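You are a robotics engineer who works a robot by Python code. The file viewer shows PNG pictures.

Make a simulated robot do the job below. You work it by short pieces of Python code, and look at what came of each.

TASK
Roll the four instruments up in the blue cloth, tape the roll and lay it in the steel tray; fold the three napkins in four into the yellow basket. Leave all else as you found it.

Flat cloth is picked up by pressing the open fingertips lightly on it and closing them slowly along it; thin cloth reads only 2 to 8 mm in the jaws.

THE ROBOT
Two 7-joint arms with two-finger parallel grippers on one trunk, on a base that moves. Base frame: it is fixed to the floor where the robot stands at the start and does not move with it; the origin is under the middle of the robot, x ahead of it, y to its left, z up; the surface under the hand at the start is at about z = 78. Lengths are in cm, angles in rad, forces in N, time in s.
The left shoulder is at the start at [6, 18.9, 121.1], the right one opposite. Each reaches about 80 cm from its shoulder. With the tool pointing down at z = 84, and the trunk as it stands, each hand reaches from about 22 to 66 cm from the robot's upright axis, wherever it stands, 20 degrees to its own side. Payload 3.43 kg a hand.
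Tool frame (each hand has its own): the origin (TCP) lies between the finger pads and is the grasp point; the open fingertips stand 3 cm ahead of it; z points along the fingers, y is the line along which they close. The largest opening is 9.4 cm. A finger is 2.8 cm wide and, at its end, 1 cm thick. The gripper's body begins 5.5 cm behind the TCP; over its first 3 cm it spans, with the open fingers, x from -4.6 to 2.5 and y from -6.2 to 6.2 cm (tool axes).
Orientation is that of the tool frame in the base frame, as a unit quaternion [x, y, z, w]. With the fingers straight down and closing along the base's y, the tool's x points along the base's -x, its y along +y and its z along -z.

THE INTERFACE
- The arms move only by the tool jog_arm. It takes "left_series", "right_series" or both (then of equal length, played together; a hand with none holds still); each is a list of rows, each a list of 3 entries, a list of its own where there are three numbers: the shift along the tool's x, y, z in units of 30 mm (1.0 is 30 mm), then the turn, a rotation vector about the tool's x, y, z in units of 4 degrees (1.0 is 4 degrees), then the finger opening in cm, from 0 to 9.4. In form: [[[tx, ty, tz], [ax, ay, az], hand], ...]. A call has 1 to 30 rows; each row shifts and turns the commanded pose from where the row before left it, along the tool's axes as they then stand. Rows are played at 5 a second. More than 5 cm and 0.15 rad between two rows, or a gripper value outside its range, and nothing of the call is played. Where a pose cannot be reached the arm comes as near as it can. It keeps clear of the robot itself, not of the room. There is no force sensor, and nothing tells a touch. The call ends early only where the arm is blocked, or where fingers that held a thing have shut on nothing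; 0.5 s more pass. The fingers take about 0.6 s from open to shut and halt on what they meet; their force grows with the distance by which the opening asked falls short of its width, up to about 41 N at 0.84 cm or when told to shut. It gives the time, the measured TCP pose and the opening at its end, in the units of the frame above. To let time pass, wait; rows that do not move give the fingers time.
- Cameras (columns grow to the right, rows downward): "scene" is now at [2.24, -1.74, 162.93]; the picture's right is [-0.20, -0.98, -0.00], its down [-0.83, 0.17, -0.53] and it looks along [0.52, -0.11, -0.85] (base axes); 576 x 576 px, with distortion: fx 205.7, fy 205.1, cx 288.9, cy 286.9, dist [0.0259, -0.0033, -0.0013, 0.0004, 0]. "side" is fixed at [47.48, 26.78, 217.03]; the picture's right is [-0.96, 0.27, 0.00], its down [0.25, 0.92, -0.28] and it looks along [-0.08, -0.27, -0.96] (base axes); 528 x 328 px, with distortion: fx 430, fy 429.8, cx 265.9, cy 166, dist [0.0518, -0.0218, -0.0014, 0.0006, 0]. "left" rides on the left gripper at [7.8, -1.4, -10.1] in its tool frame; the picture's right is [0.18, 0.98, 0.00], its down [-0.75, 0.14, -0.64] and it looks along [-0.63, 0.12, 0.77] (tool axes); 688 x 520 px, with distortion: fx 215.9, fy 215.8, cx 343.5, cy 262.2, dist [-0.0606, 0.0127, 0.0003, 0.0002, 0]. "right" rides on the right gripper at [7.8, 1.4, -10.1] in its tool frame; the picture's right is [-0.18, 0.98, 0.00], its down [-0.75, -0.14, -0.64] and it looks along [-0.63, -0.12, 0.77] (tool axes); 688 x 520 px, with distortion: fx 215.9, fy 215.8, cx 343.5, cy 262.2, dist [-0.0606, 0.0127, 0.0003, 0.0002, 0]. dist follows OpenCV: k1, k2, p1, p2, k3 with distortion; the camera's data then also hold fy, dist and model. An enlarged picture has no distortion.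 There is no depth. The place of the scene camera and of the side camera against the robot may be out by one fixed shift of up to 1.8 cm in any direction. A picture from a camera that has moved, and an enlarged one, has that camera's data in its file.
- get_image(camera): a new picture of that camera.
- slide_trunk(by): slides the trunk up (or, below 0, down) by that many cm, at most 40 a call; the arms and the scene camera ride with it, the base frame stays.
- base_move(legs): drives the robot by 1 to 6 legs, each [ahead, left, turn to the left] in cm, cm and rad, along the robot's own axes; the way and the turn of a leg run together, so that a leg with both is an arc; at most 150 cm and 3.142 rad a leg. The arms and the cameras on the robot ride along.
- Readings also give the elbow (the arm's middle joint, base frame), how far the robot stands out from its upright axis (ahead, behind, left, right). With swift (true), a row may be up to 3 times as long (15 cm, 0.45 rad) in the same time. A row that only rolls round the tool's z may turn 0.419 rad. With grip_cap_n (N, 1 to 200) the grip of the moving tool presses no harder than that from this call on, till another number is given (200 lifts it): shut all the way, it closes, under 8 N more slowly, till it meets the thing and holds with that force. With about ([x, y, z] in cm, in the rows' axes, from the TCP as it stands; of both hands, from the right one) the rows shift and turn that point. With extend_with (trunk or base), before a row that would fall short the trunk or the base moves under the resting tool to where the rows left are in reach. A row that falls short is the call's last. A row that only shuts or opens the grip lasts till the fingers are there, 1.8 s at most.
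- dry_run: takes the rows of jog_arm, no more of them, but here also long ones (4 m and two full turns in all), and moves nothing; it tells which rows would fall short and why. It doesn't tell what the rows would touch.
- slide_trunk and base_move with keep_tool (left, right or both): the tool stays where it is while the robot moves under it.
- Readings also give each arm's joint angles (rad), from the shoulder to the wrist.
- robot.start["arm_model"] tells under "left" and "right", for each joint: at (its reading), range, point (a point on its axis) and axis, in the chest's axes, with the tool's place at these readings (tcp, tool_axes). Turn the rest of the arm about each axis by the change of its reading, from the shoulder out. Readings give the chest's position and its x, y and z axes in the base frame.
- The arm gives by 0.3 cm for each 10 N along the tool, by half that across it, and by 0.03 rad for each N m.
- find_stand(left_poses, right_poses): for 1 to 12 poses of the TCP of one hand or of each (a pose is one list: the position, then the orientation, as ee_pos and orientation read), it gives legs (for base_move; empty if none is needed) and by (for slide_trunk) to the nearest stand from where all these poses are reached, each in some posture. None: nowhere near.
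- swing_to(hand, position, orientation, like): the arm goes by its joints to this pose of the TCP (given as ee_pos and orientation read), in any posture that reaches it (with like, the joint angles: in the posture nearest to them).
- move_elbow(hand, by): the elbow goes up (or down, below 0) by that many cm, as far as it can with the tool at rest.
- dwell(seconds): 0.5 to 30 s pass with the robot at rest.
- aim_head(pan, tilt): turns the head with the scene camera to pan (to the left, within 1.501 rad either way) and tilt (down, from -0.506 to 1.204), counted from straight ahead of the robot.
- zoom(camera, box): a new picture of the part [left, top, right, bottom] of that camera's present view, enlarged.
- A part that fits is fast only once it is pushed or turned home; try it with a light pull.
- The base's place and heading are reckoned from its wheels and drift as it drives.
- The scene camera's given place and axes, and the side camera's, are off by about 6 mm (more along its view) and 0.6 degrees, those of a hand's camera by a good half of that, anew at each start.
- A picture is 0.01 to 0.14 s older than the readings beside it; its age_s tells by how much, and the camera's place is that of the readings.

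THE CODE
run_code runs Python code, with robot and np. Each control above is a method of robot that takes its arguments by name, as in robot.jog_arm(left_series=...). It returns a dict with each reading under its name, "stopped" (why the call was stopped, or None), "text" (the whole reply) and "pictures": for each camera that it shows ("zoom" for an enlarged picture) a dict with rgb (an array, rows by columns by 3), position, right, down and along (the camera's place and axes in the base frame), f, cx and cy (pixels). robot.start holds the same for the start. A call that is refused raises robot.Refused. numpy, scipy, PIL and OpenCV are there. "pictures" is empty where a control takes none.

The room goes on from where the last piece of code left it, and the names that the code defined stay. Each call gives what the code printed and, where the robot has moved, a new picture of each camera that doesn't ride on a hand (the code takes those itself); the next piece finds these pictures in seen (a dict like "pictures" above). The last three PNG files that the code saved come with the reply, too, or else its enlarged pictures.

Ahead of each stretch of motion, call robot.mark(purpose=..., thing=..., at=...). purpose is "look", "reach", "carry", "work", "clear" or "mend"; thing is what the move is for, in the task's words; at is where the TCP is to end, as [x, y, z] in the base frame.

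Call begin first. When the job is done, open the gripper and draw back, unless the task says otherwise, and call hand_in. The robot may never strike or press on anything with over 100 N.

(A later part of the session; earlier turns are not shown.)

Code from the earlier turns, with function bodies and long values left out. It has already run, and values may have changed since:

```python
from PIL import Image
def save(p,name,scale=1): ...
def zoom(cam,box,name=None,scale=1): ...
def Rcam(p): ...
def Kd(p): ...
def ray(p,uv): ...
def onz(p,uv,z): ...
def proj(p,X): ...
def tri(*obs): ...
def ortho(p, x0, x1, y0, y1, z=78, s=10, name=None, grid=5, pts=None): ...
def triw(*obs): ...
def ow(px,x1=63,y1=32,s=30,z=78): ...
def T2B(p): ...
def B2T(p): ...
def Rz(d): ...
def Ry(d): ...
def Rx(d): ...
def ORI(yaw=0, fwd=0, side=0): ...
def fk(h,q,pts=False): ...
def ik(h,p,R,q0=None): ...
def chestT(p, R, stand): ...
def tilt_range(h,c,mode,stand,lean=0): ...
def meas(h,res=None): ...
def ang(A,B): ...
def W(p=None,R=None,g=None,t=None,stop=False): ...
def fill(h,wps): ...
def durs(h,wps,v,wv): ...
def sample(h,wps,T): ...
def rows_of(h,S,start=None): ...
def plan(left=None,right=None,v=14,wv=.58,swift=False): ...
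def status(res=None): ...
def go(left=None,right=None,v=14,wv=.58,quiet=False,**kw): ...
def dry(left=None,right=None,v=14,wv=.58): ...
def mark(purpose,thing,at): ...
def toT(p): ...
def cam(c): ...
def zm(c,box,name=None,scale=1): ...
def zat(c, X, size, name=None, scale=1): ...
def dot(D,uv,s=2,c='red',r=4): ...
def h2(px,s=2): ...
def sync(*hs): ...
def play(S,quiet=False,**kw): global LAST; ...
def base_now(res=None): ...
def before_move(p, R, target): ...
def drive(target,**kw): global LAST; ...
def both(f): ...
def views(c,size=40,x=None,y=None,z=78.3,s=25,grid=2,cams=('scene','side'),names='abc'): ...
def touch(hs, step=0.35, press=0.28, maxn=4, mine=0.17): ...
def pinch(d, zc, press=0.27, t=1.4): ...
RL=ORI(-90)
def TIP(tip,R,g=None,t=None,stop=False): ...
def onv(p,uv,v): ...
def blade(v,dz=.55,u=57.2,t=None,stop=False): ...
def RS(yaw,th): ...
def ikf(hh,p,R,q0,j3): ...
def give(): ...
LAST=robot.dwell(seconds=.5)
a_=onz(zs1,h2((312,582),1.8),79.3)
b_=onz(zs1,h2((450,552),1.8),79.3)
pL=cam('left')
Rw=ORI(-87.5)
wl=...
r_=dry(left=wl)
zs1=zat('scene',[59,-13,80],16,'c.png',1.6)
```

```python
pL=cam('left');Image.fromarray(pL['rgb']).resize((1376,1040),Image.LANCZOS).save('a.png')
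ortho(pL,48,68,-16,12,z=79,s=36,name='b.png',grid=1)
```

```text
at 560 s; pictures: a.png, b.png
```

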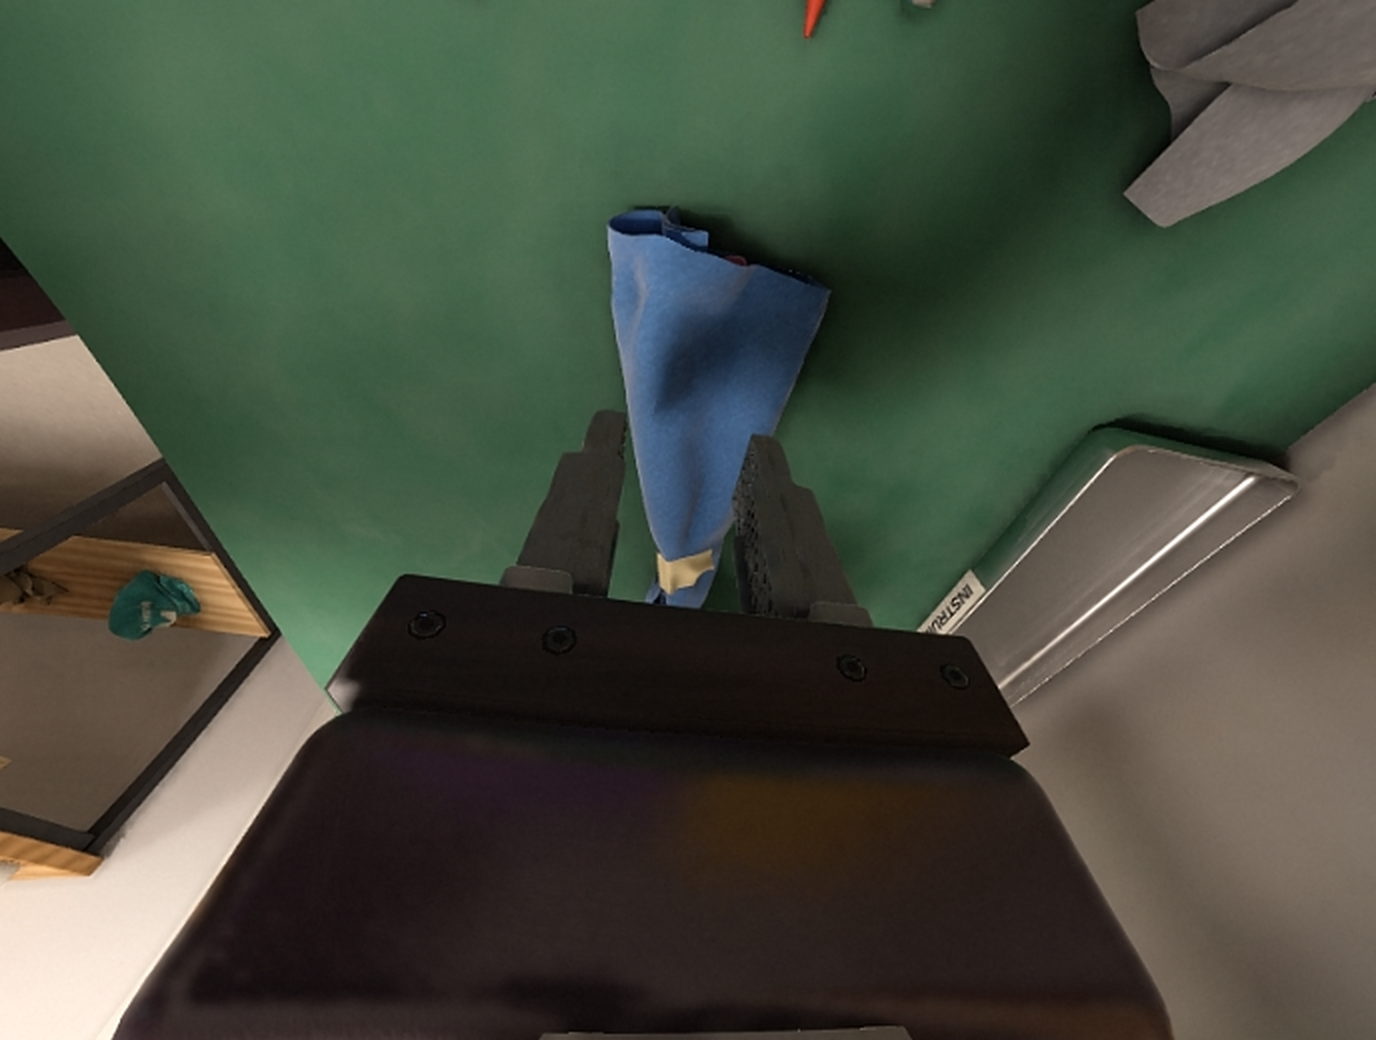

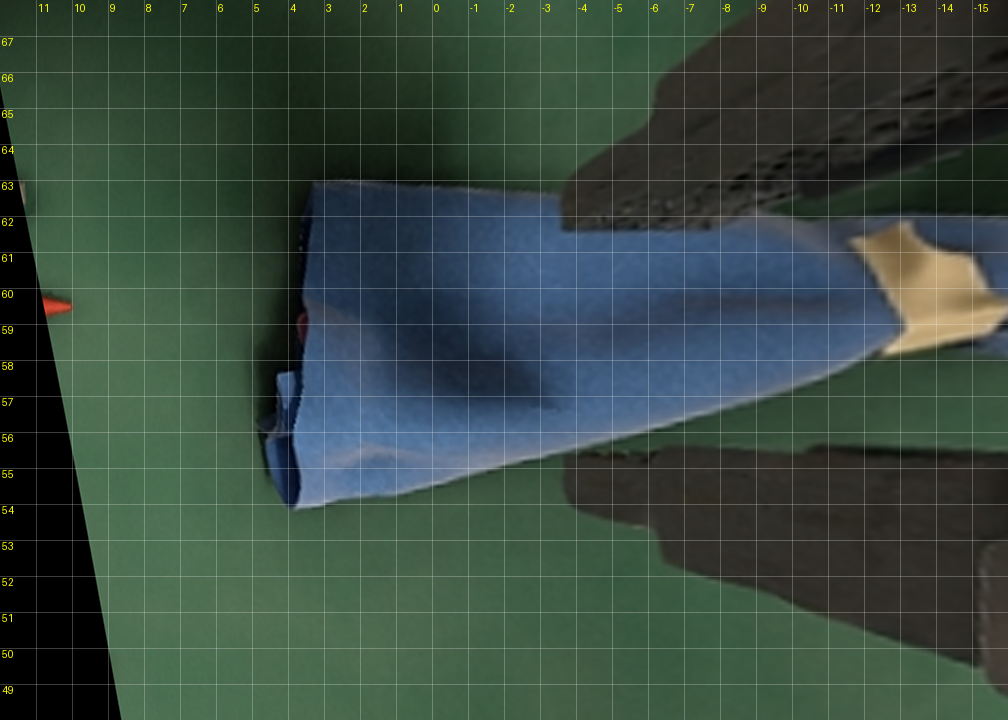

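```python
mark('mend','pink spatula out of the roll',[58.9,14,81.8])
go(left=[W([58.8,5.5,86],RL,2.1,t=.8),W([58.9,6.0,81.4],RL,t=.8,stop=True),W([58.95,3.3,81.4],t=1.0,stop=True),W(g=0,t=.6),W(t=.4)])
zl1=zm('left',[280,150,420,290],'a.png',1.2)
if LAST['left_grip_width']>.6:
    for v_,t in ((6,1.0),(9,.8)):
        go(left=[W([58.9,v_,82.3],RL,t=t)],quiet=True);g_=give();print(v_,g_)
        if g_[0][1][1]>.3 or g_[1]<.5: break
zs1=zat('scene',[57,0,80],44,'c.png',1.8)
```

```text
l p [58.96  3.35 81.44] err [0.01 0.05 0.04] aerr 0.004 g 0.89 q [-0.26  1.2   0.2   1.37  0.    0.36 -1.32] elb [ 46.   7. 126.]
r p [ 61.09 -20.98  82.01] err [0.09 0.02 0.01] aerr 0.010 g 0.56 q [-0.05  1.03  0.59  1.04 -0.    0.49  1.63] elb [ 45. -22. 125.]
t 564.2 stopped None base [9.28, -6.06, -0.132] chest [9.68, -5.87, 121.12]
6 ([array([0.05, 0.09, 0.02]), array([0.09, 0.03, 0.02])], 0.89, 0.56)
9 ([array([-0.04,  0.12,  0.  ]), array([0.09, 0.04, 0.02])], 0.89, 0.56)
at 568 s; pictures: scene, side, a.png, c.png
```

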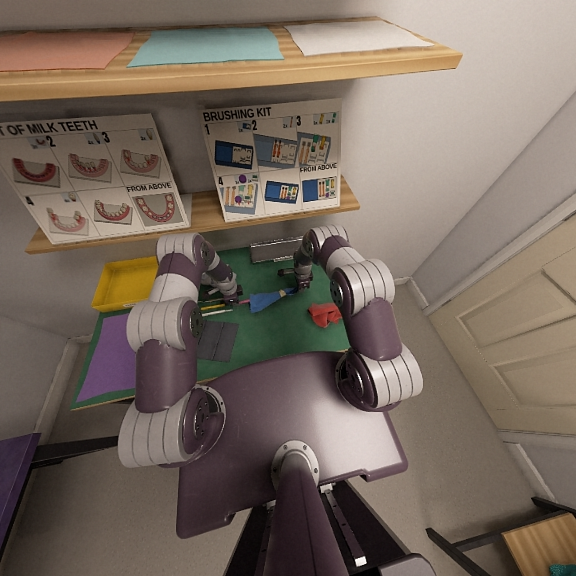

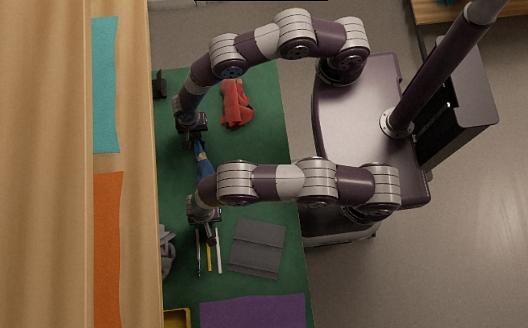

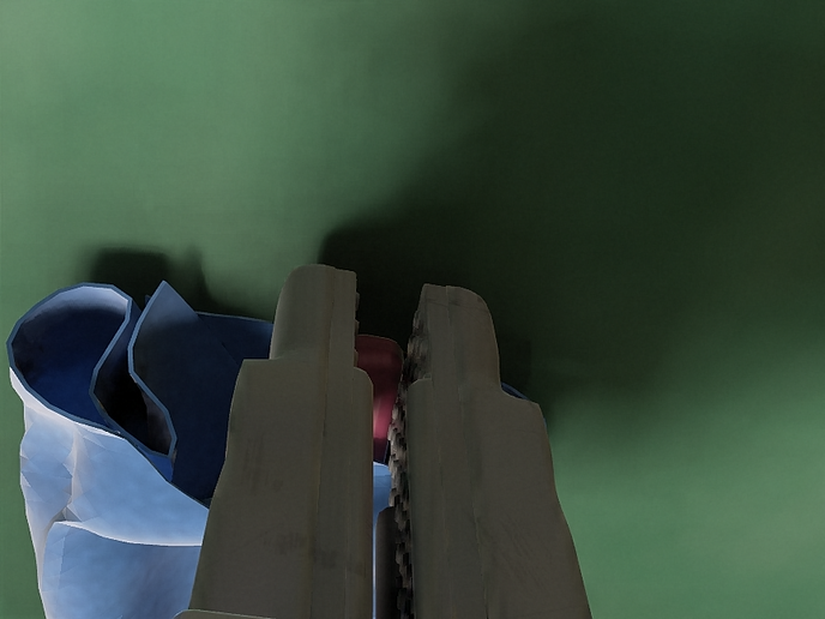

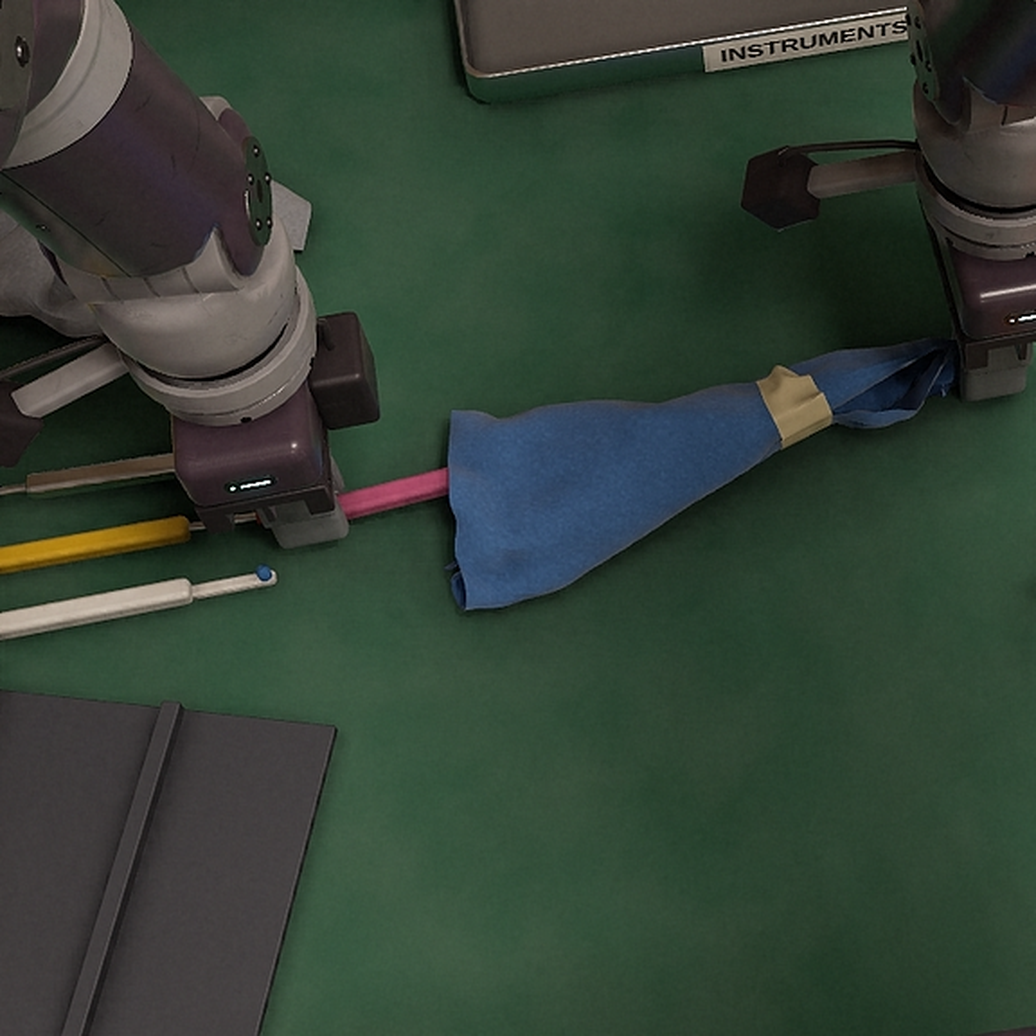

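```python
wl=[W([58.9,19,83.3],RL,t=1.2),W([61.5,24,83.8],t=.8),W([66.3,25,83.0],t=.8),W([66.4,25,81.4],t=.6,stop=True),W(g=2.2,t=.5),W([66,24.3,85],t=.6),W([58,6,88],RL,3,t=1.4),W([55.5,-1,87],ORI(-76),3,t=.8)]
wr=[W(t=1.2),W(t=.8),W(t=.8),W([61,-21,81.85],t=.6),W(g=3.0,t=.5),W([61,-21.3,85],None,4,t=.6),W([60,-22,88],None,5,t=1.4),W(t=.8)]
r_=dry(left=wl,right=wr);assert 'every row' in r_['text']
mark('mend','pink spatula out of the roll',[66.4,25,81.4])
go(left=wl,right=wr)
pL=cam('left');ortho(pL,48,68,-16,12,z=79,s=32,name='a.png',grid=1)
pR=cam('right');ortho(pR,52,68,-28,-6,z=80,s=42,name='b.png',grid=1)
zs1=zat('scene',[59,-12,80],34,'c.png',1.8)
```

```text
34 rows; every row is in reach
l p [55.47 -0.91 86.98] err [-0.03  0.09 -0.02] aerr 0.006 g 2.84 q [-0.38  0.97  0.29  1.51 -0.01  0.37 -0.94] elb [ 43.   4. 132.]
r p [ 60.13 -21.96  87.97] err [ 0.13  0.04 -0.03] aerr 0.008 g 5.05 q [-0.03  0.82  0.62  1.2  -0.01  0.51  1.62] elb [ 44. -22. 131.]
t 584.8 stopped None base [9.28, -6.06, -0.132] chest [9.63, -5.89, 121.12]
at 585 s; pictures: scene, side, a.png, b.png, c.png
```

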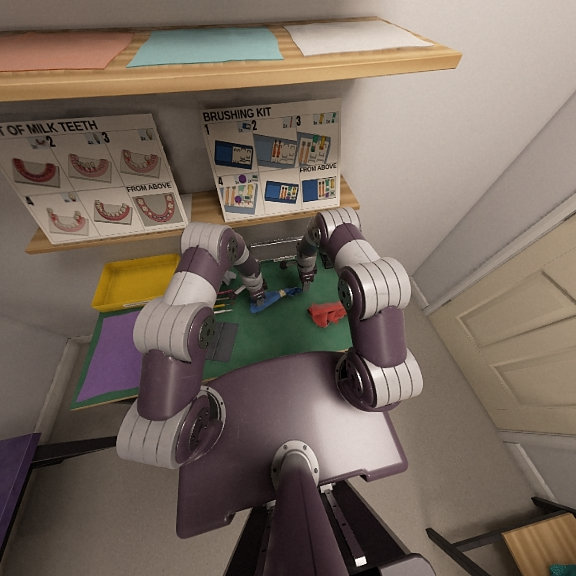

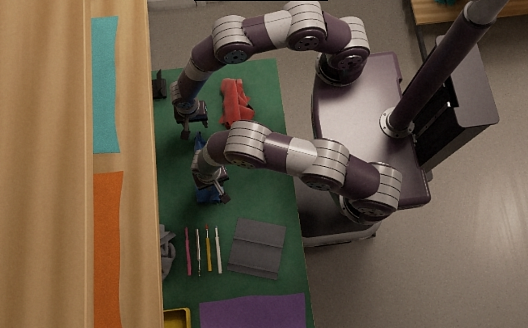

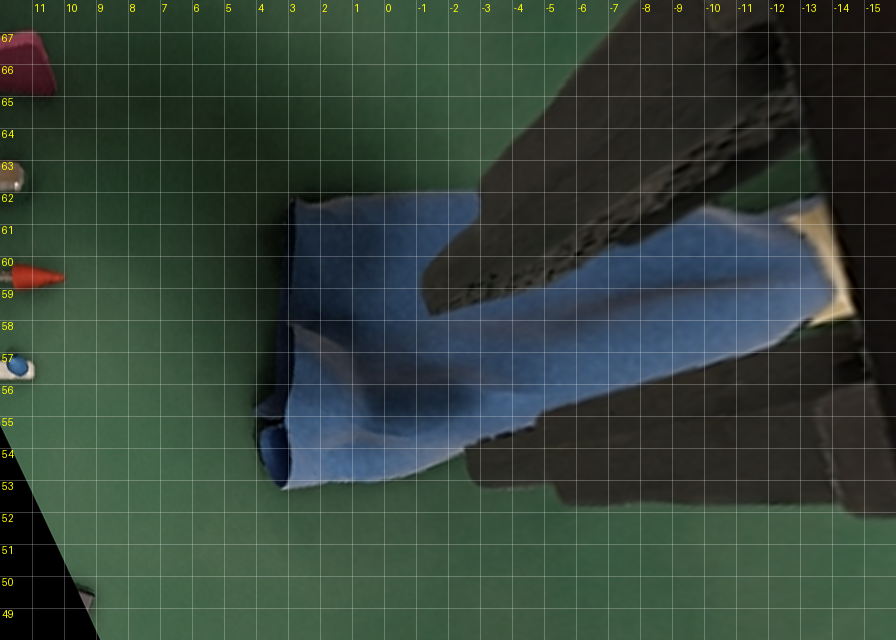

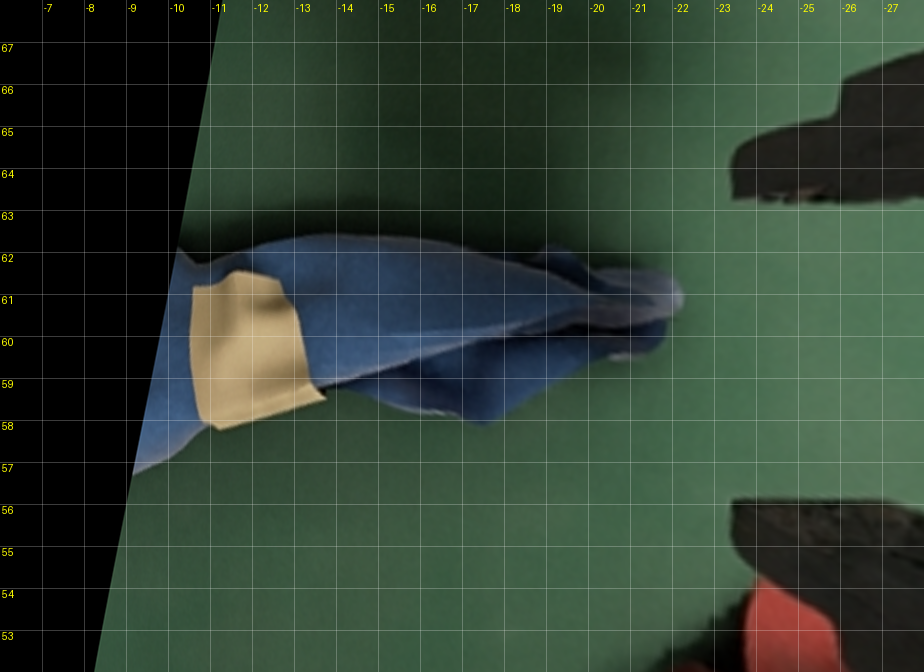

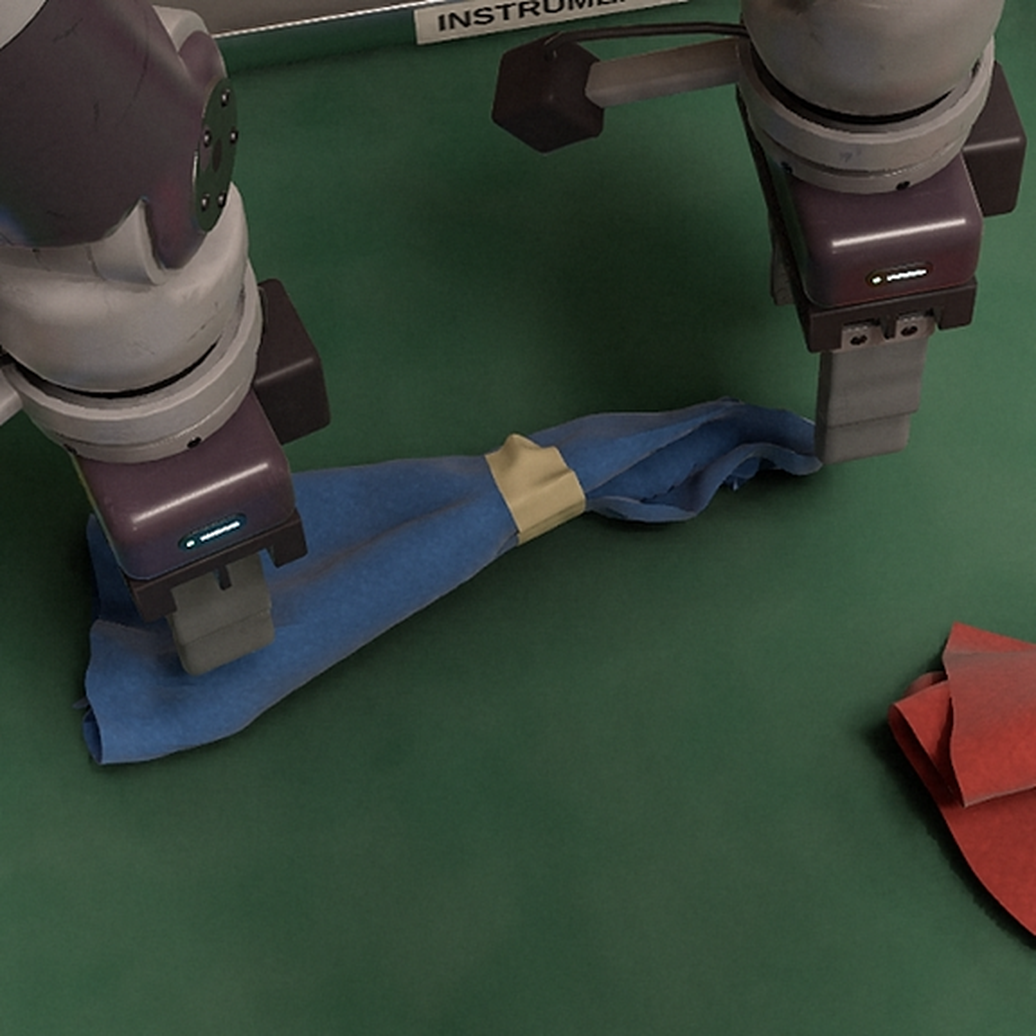

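```python
zr1=zm('right',[240,20,400,200],'a.png',1.7)
zs2=zat('scene',[59.5,-18,80],12,'b.png',1.7)
```

```text
at 585 s; pictures: a.png, b.png
```

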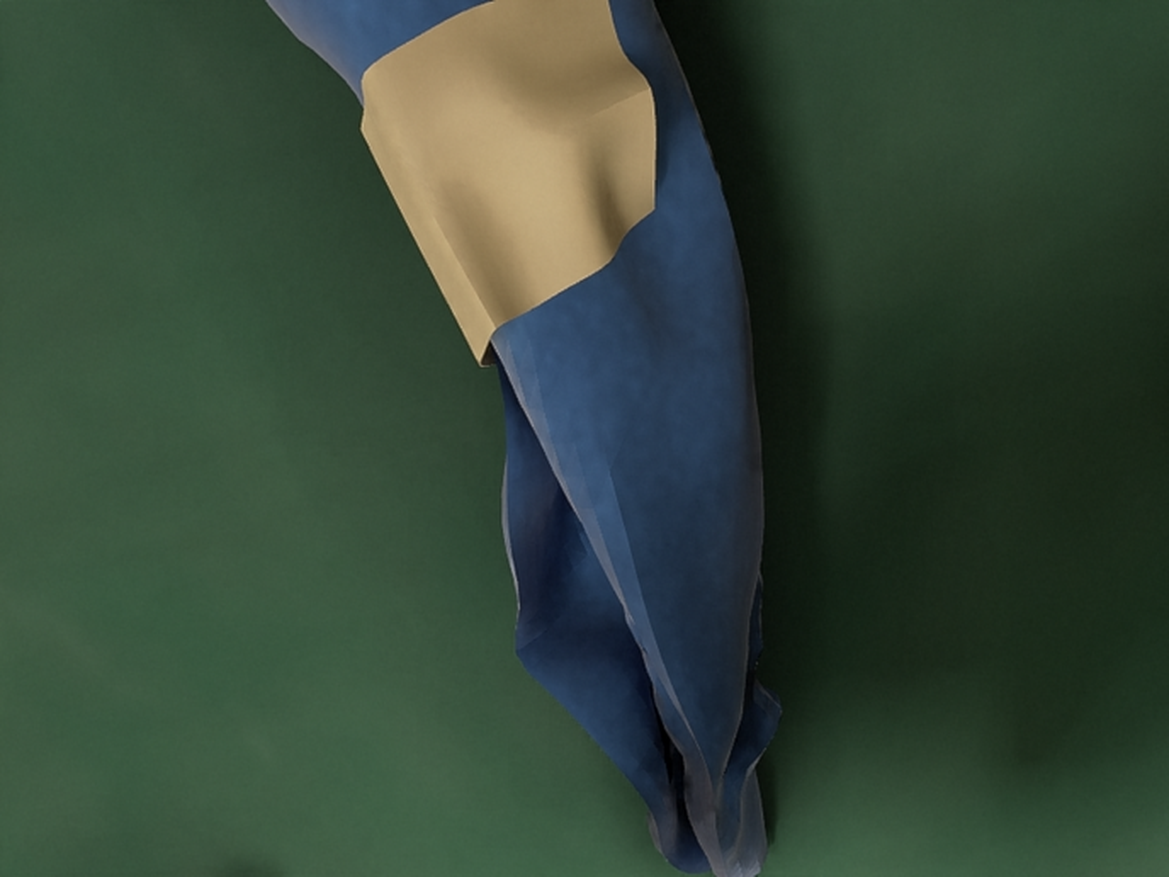

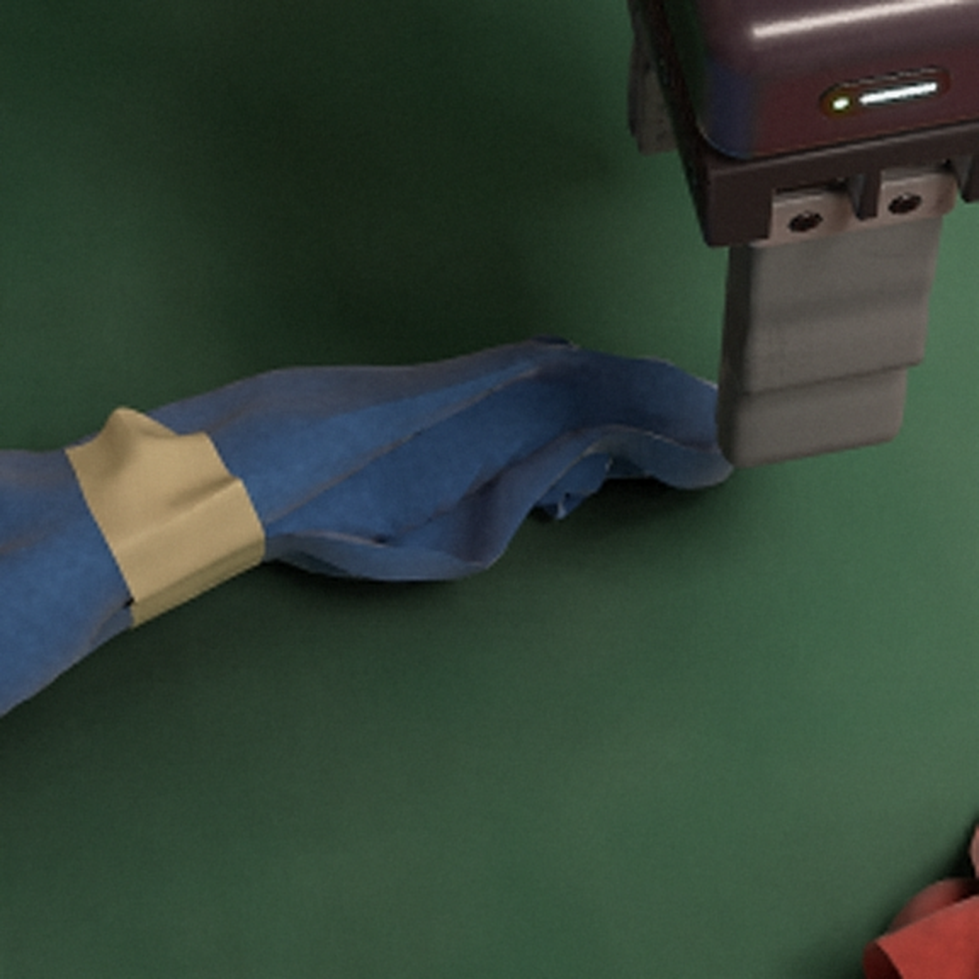

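```python
Rl_=ORI(-85)
wl=[W([53.6,0.7,84],Rl_,1.9,t=.8),W([53.55,0.7,80.7],Rl_,1.9,t=1.0,stop=True),W([53.9,0.7,80.7],Rl_,0,t=1.0),W(t=.4)]
wr=[W([58.0,-17.6,85.5],RL,1.6,t=.8),W([57.95,-17.6,81.95],RL,1.6,t=1.0,stop=True),W([58.25,-17.6,81.95],RL,0,t=1.0),W(t=.4)]
mark('mend','tape off the roll body',[58.2,-17.6,82])
go(left=wl,right=wr)
zl1=zm('left',[270,150,420,290],'a.png',1.2)
zr1=zm('right',[240,100,420,280],'b.png',1.3)
zs1=zat('scene',[58,-10,80],34,'c.png',1.6)
```

```text
l p [53.89  0.77 80.94] err [-0.01  0.07  0.24] aerr 0.002 g 0.17 q [-0.35  1.1   0.35  1.46 -0.    0.24 -1.13] elb [ 44.   4. 127.]
r p [ 58.3  -17.56  82.02] err [0.05 0.04 0.07] aerr 0.013 g 0.17 q [-0.13  0.96  0.65  1.13 -0.01  0.42  1.72] elb [ 45. -19. 126.]
t 594.1 stopped None base [9.28, -6.06, -0.132] chest [9.56, -5.85, 121.14]
at 594 s; pictures: scene, side, a.png, b.png, c.png
```

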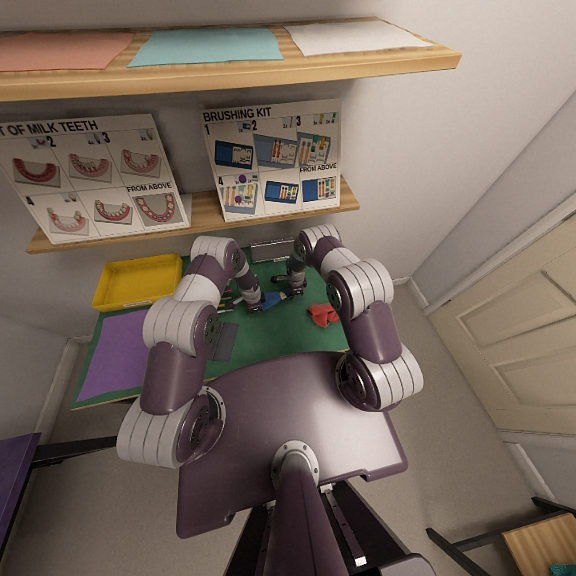

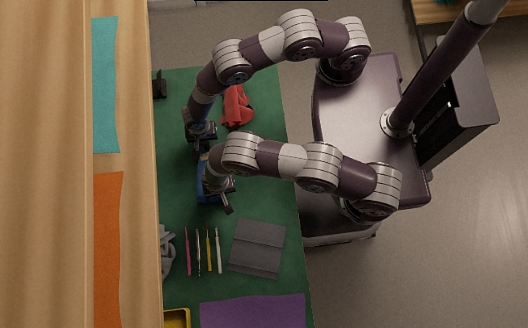

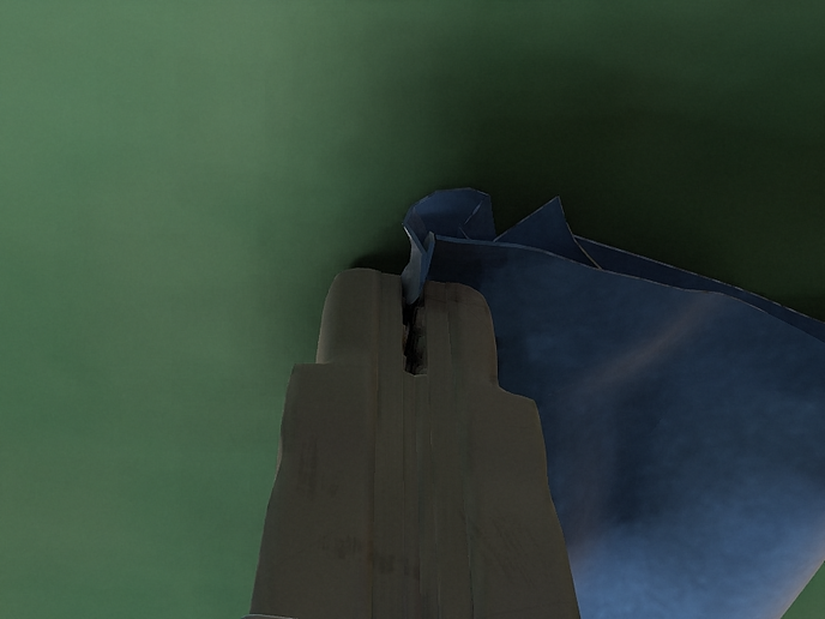

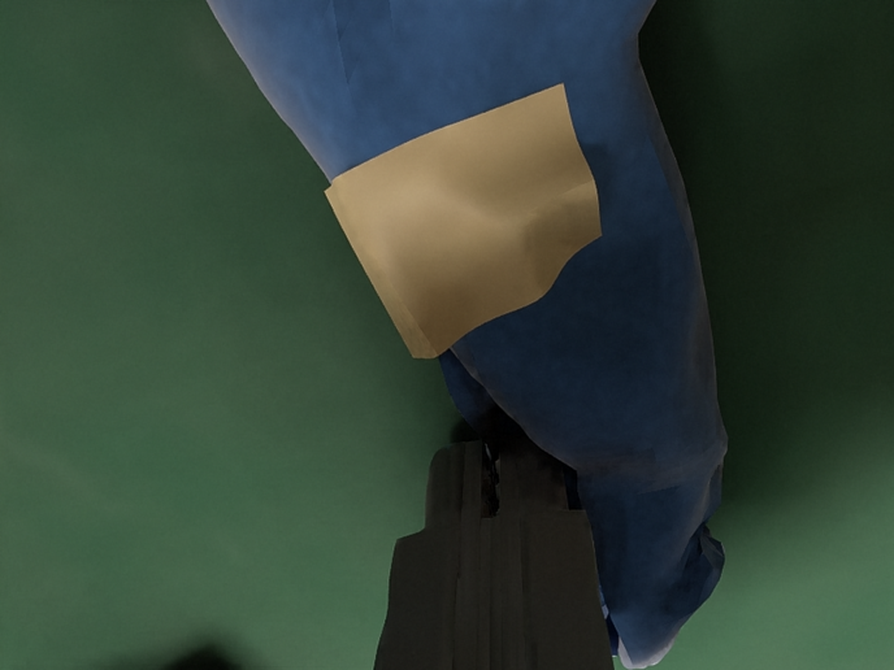

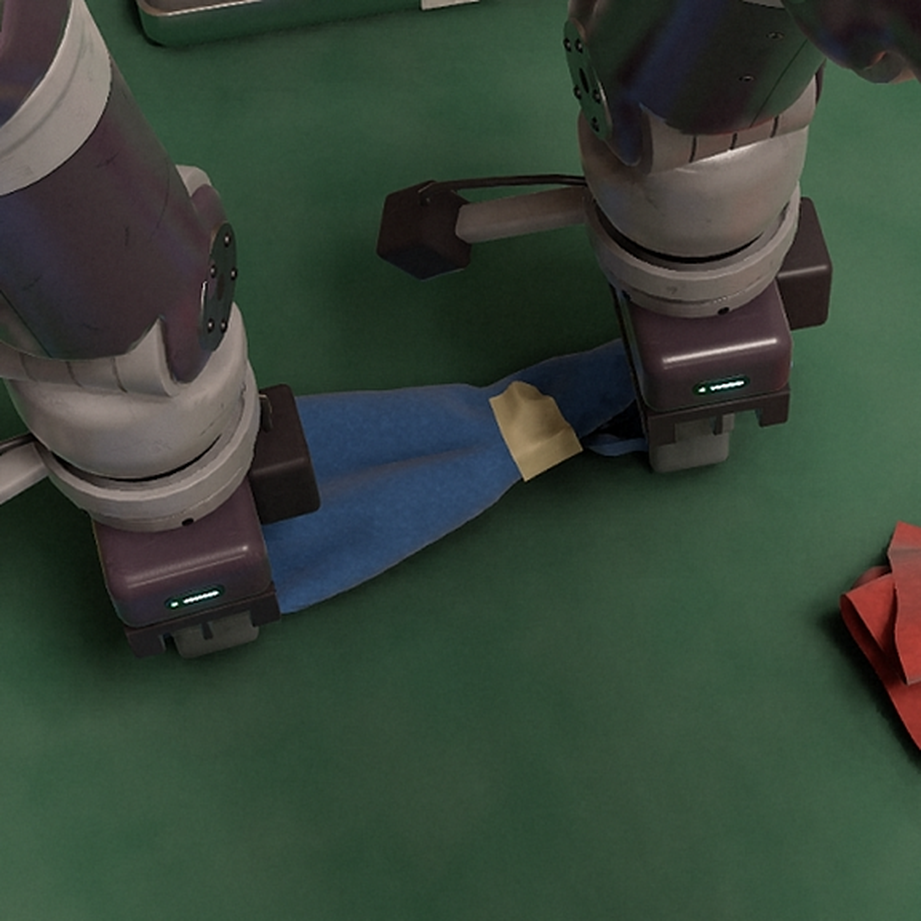

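```python
go(left=[W([56,0.7,83.5],t=1.0),W([60,0.7,85],t=1.4)],right=[W([55.5,-17.8,82.8],t=1.0),W([50.5,-18.5,83.3],t=1.4)]);print(give())
zr1=zm('right',[200,40,460,300],'b.png',1.4)
zs1=zat('scene',[56,-10,80],36,'c.png',1.6)
```

```text
l p [59.99  0.75 85.01] err [-0.01  0.05  0.01] aerr 0.005 g 0.17 q [-0.3   1.11  0.24  1.32  0.    0.46 -1.19] elb [ 45.   5. 128.]
r p [ 50.61 -18.42  83.38] err [0.11 0.08 0.08] aerr 0.010 g 0.17 q [-0.14  0.72  0.83  1.41 -0.01  0.19  1.72] elb [ 42. -20. 130.]
t 596.9 stopped None base [9.28, -6.06, -0.132] chest [9.61, -5.84, 121.12]
([array([-0.01,  0.05,  0.01]), array([0.11, 0.08, 0.08])], 0.17, 0.17)
at 597 s; pictures: scene, side, b.png, c.png
```

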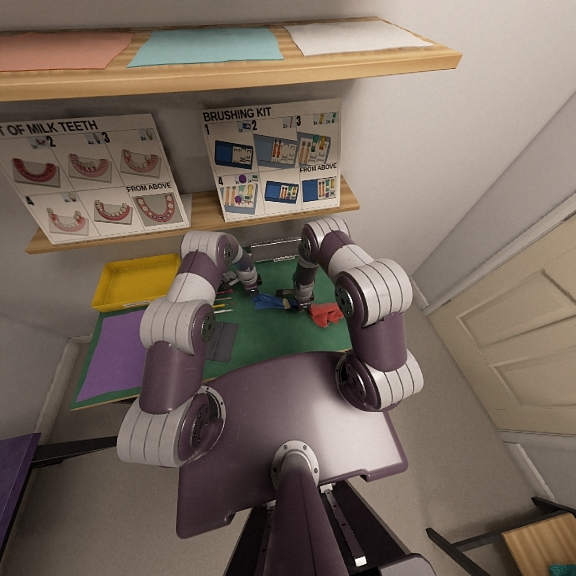

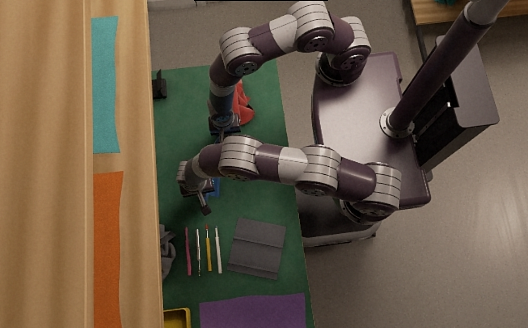

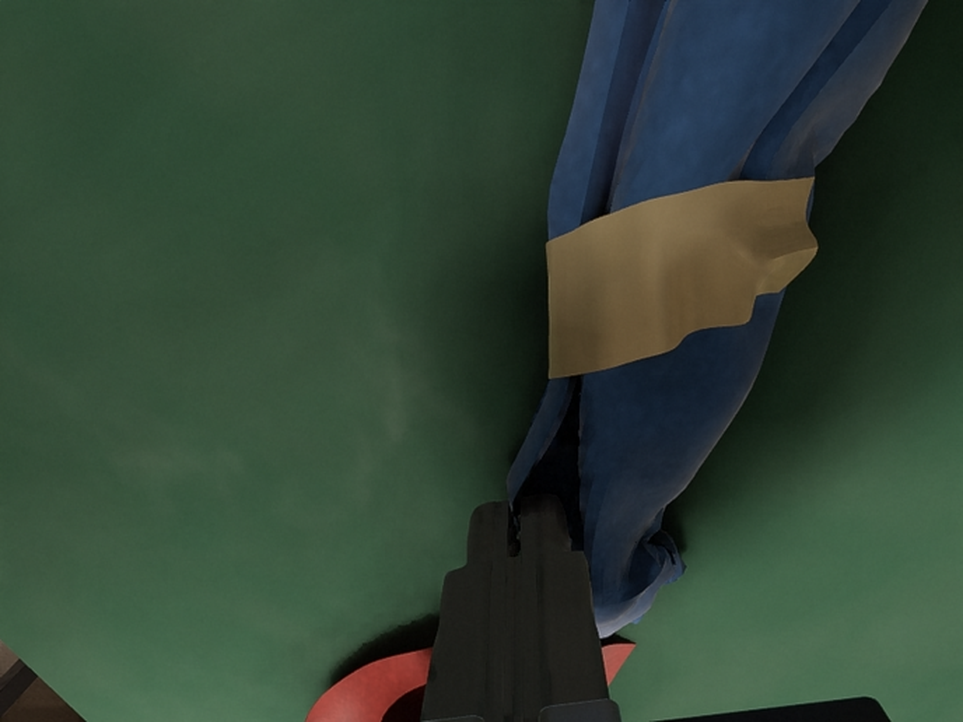

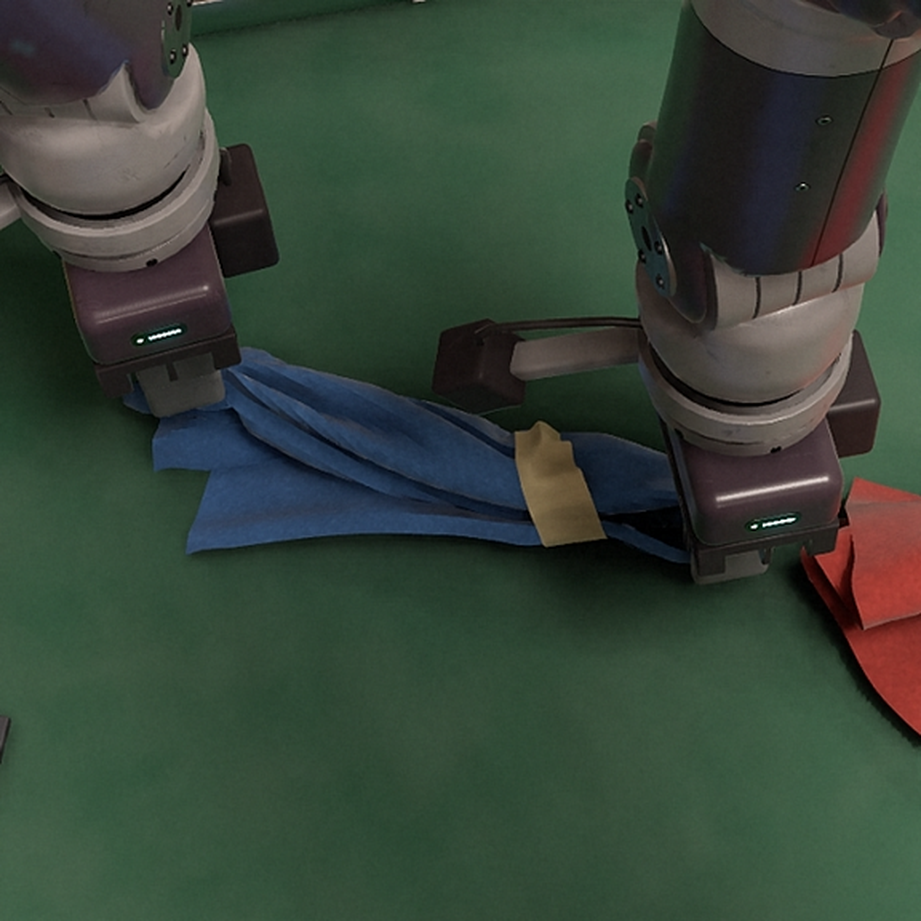

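```python
for pl_,pr_ in (([61.5,1.2,86],[49.8,-18.6,83.3]),([63,1.6,87],[49,-18.7,83.3])):
    go(left=[W(pl_,t=.8)],right=[W(pr_,t=.8)],quiet=True);g_=give();print(g_)
    if g_[0][1][1]>.4: break
zr1=zm('right',[200,40,520,300],'b.png',1.4)
zs1=zat('scene',[56,-10,80],36,'c.png',1.6)
```

```text
([array([-0.04,  0.1 ,  0.01]), array([0.09, 0.06, 0.11])], 0.17, 0.17)
([array([0.  , 0.12, 0.01]), array([0.09, 0.09, 0.12])], 0.17, 0.17)
at 600 s; pictures: scene, side, b.png, c.png
```

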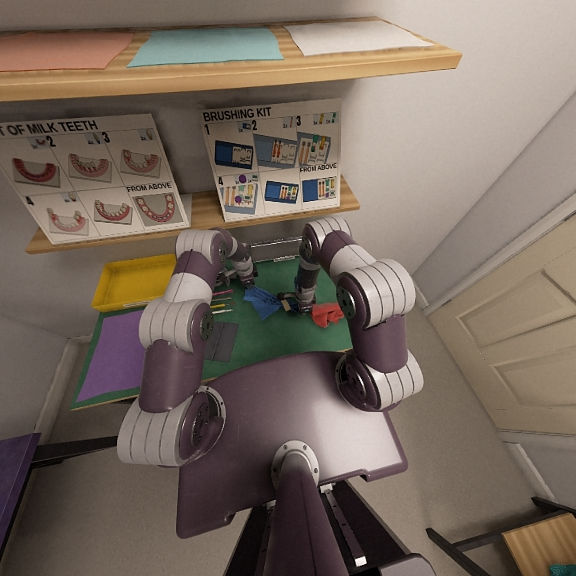

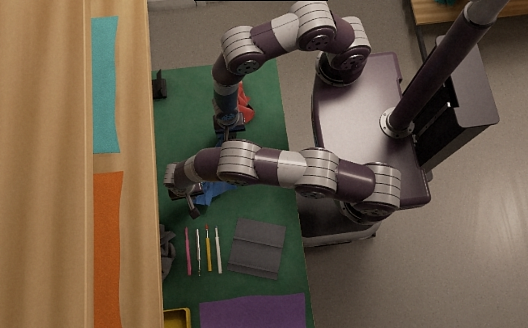

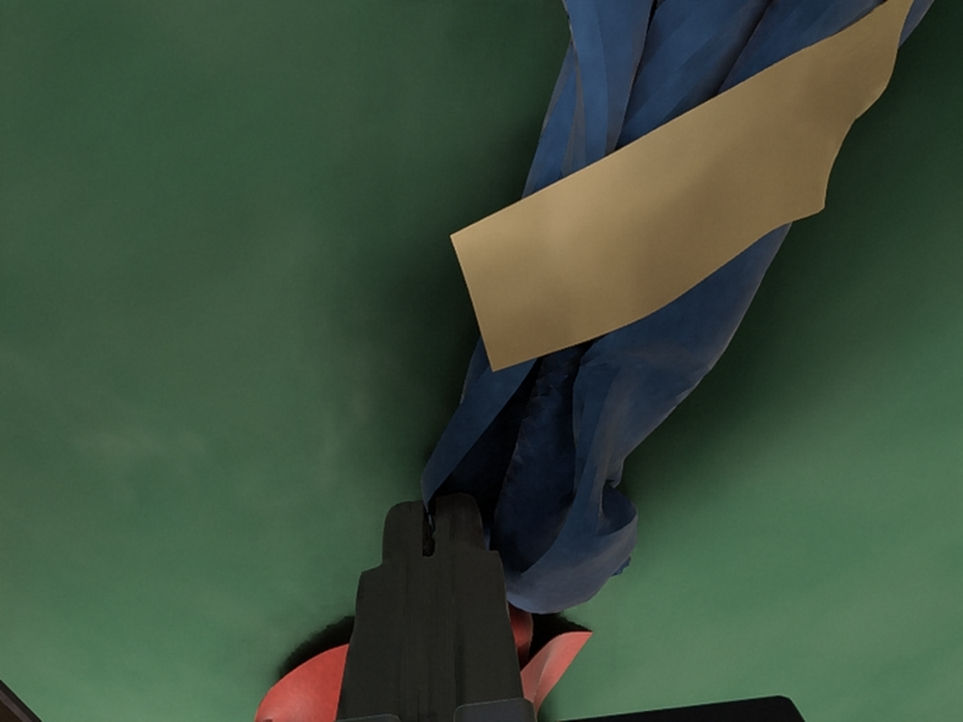

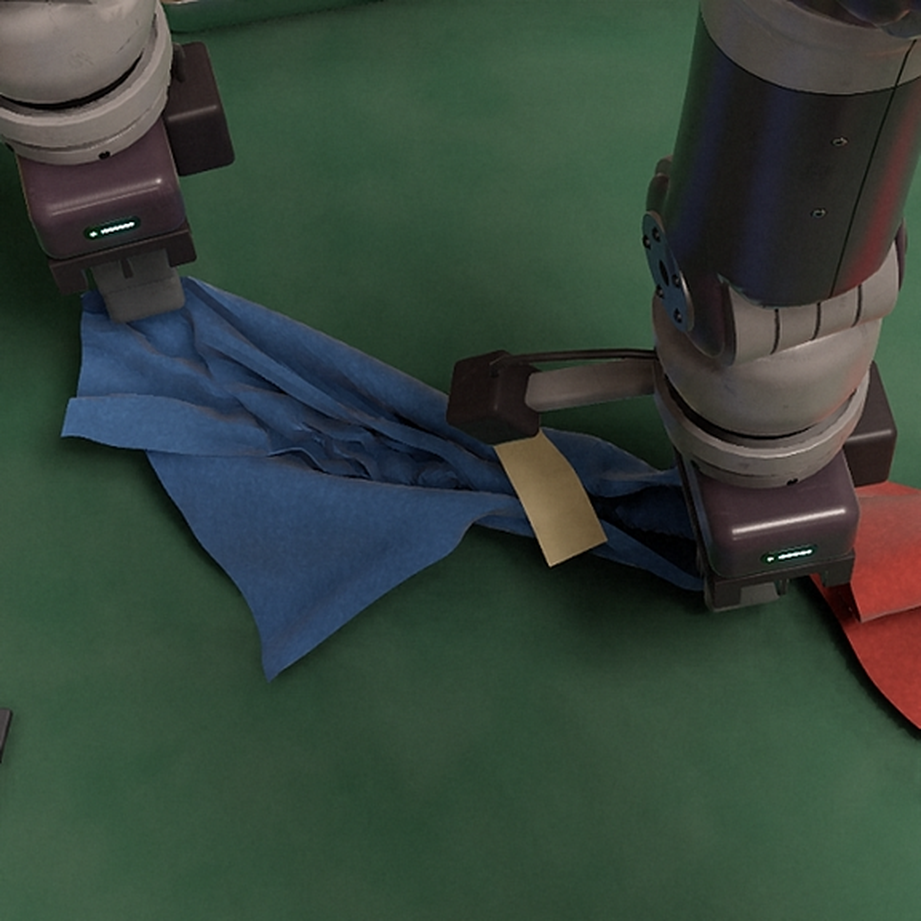

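```python
wr=[W([49.8,-18.3,82.3],t=.6),W(g=1.6,t=.4),W([49.3,-18.8,86],None,2.0,t=.8),W([48,-23.6,90],ORI(-90,4),t=.8),W([45,-23.6,90],ORI(-90,35),t=1.2)]
r_=dry(right=wr);assert 'every row' in r_['text']
mark('mend','tape',[45,-23.6,90])
go(right=wr)
pR=cam('right');Image.fromarray(pR['rgb']).resize((1376,1040),Image.LANCZOS).save('a.png')
zs1=zat('scene',[56,-8,80],36,'c.png',1.6)
zd1=zat('side',[56,-8,80],36,'b.png',1.6)
```

```text
19 rows; every row is in reach
l p [63.01  1.71 87.03] err [0.01 0.11 0.03] aerr 0.005 g 0.17 q [-0.27  1.13  0.22  1.21  0.    0.58 -1.22] elb [ 46.   6. 128.]
r p [ 45.14 -23.56  90.14] err [0.14 0.04 0.14] aerr 0.013 g 1.91 q [ 0.01  0.28  1.22  1.89  0.   -0.84  1.56] elb [ 37. -24. 134.]
t 604.2 stopped None base [9.28, -6.06, -0.132] chest [9.57, -5.87, 121.22]
at 604 s; pictures: scene, side, a.png, c.png, b.png
```

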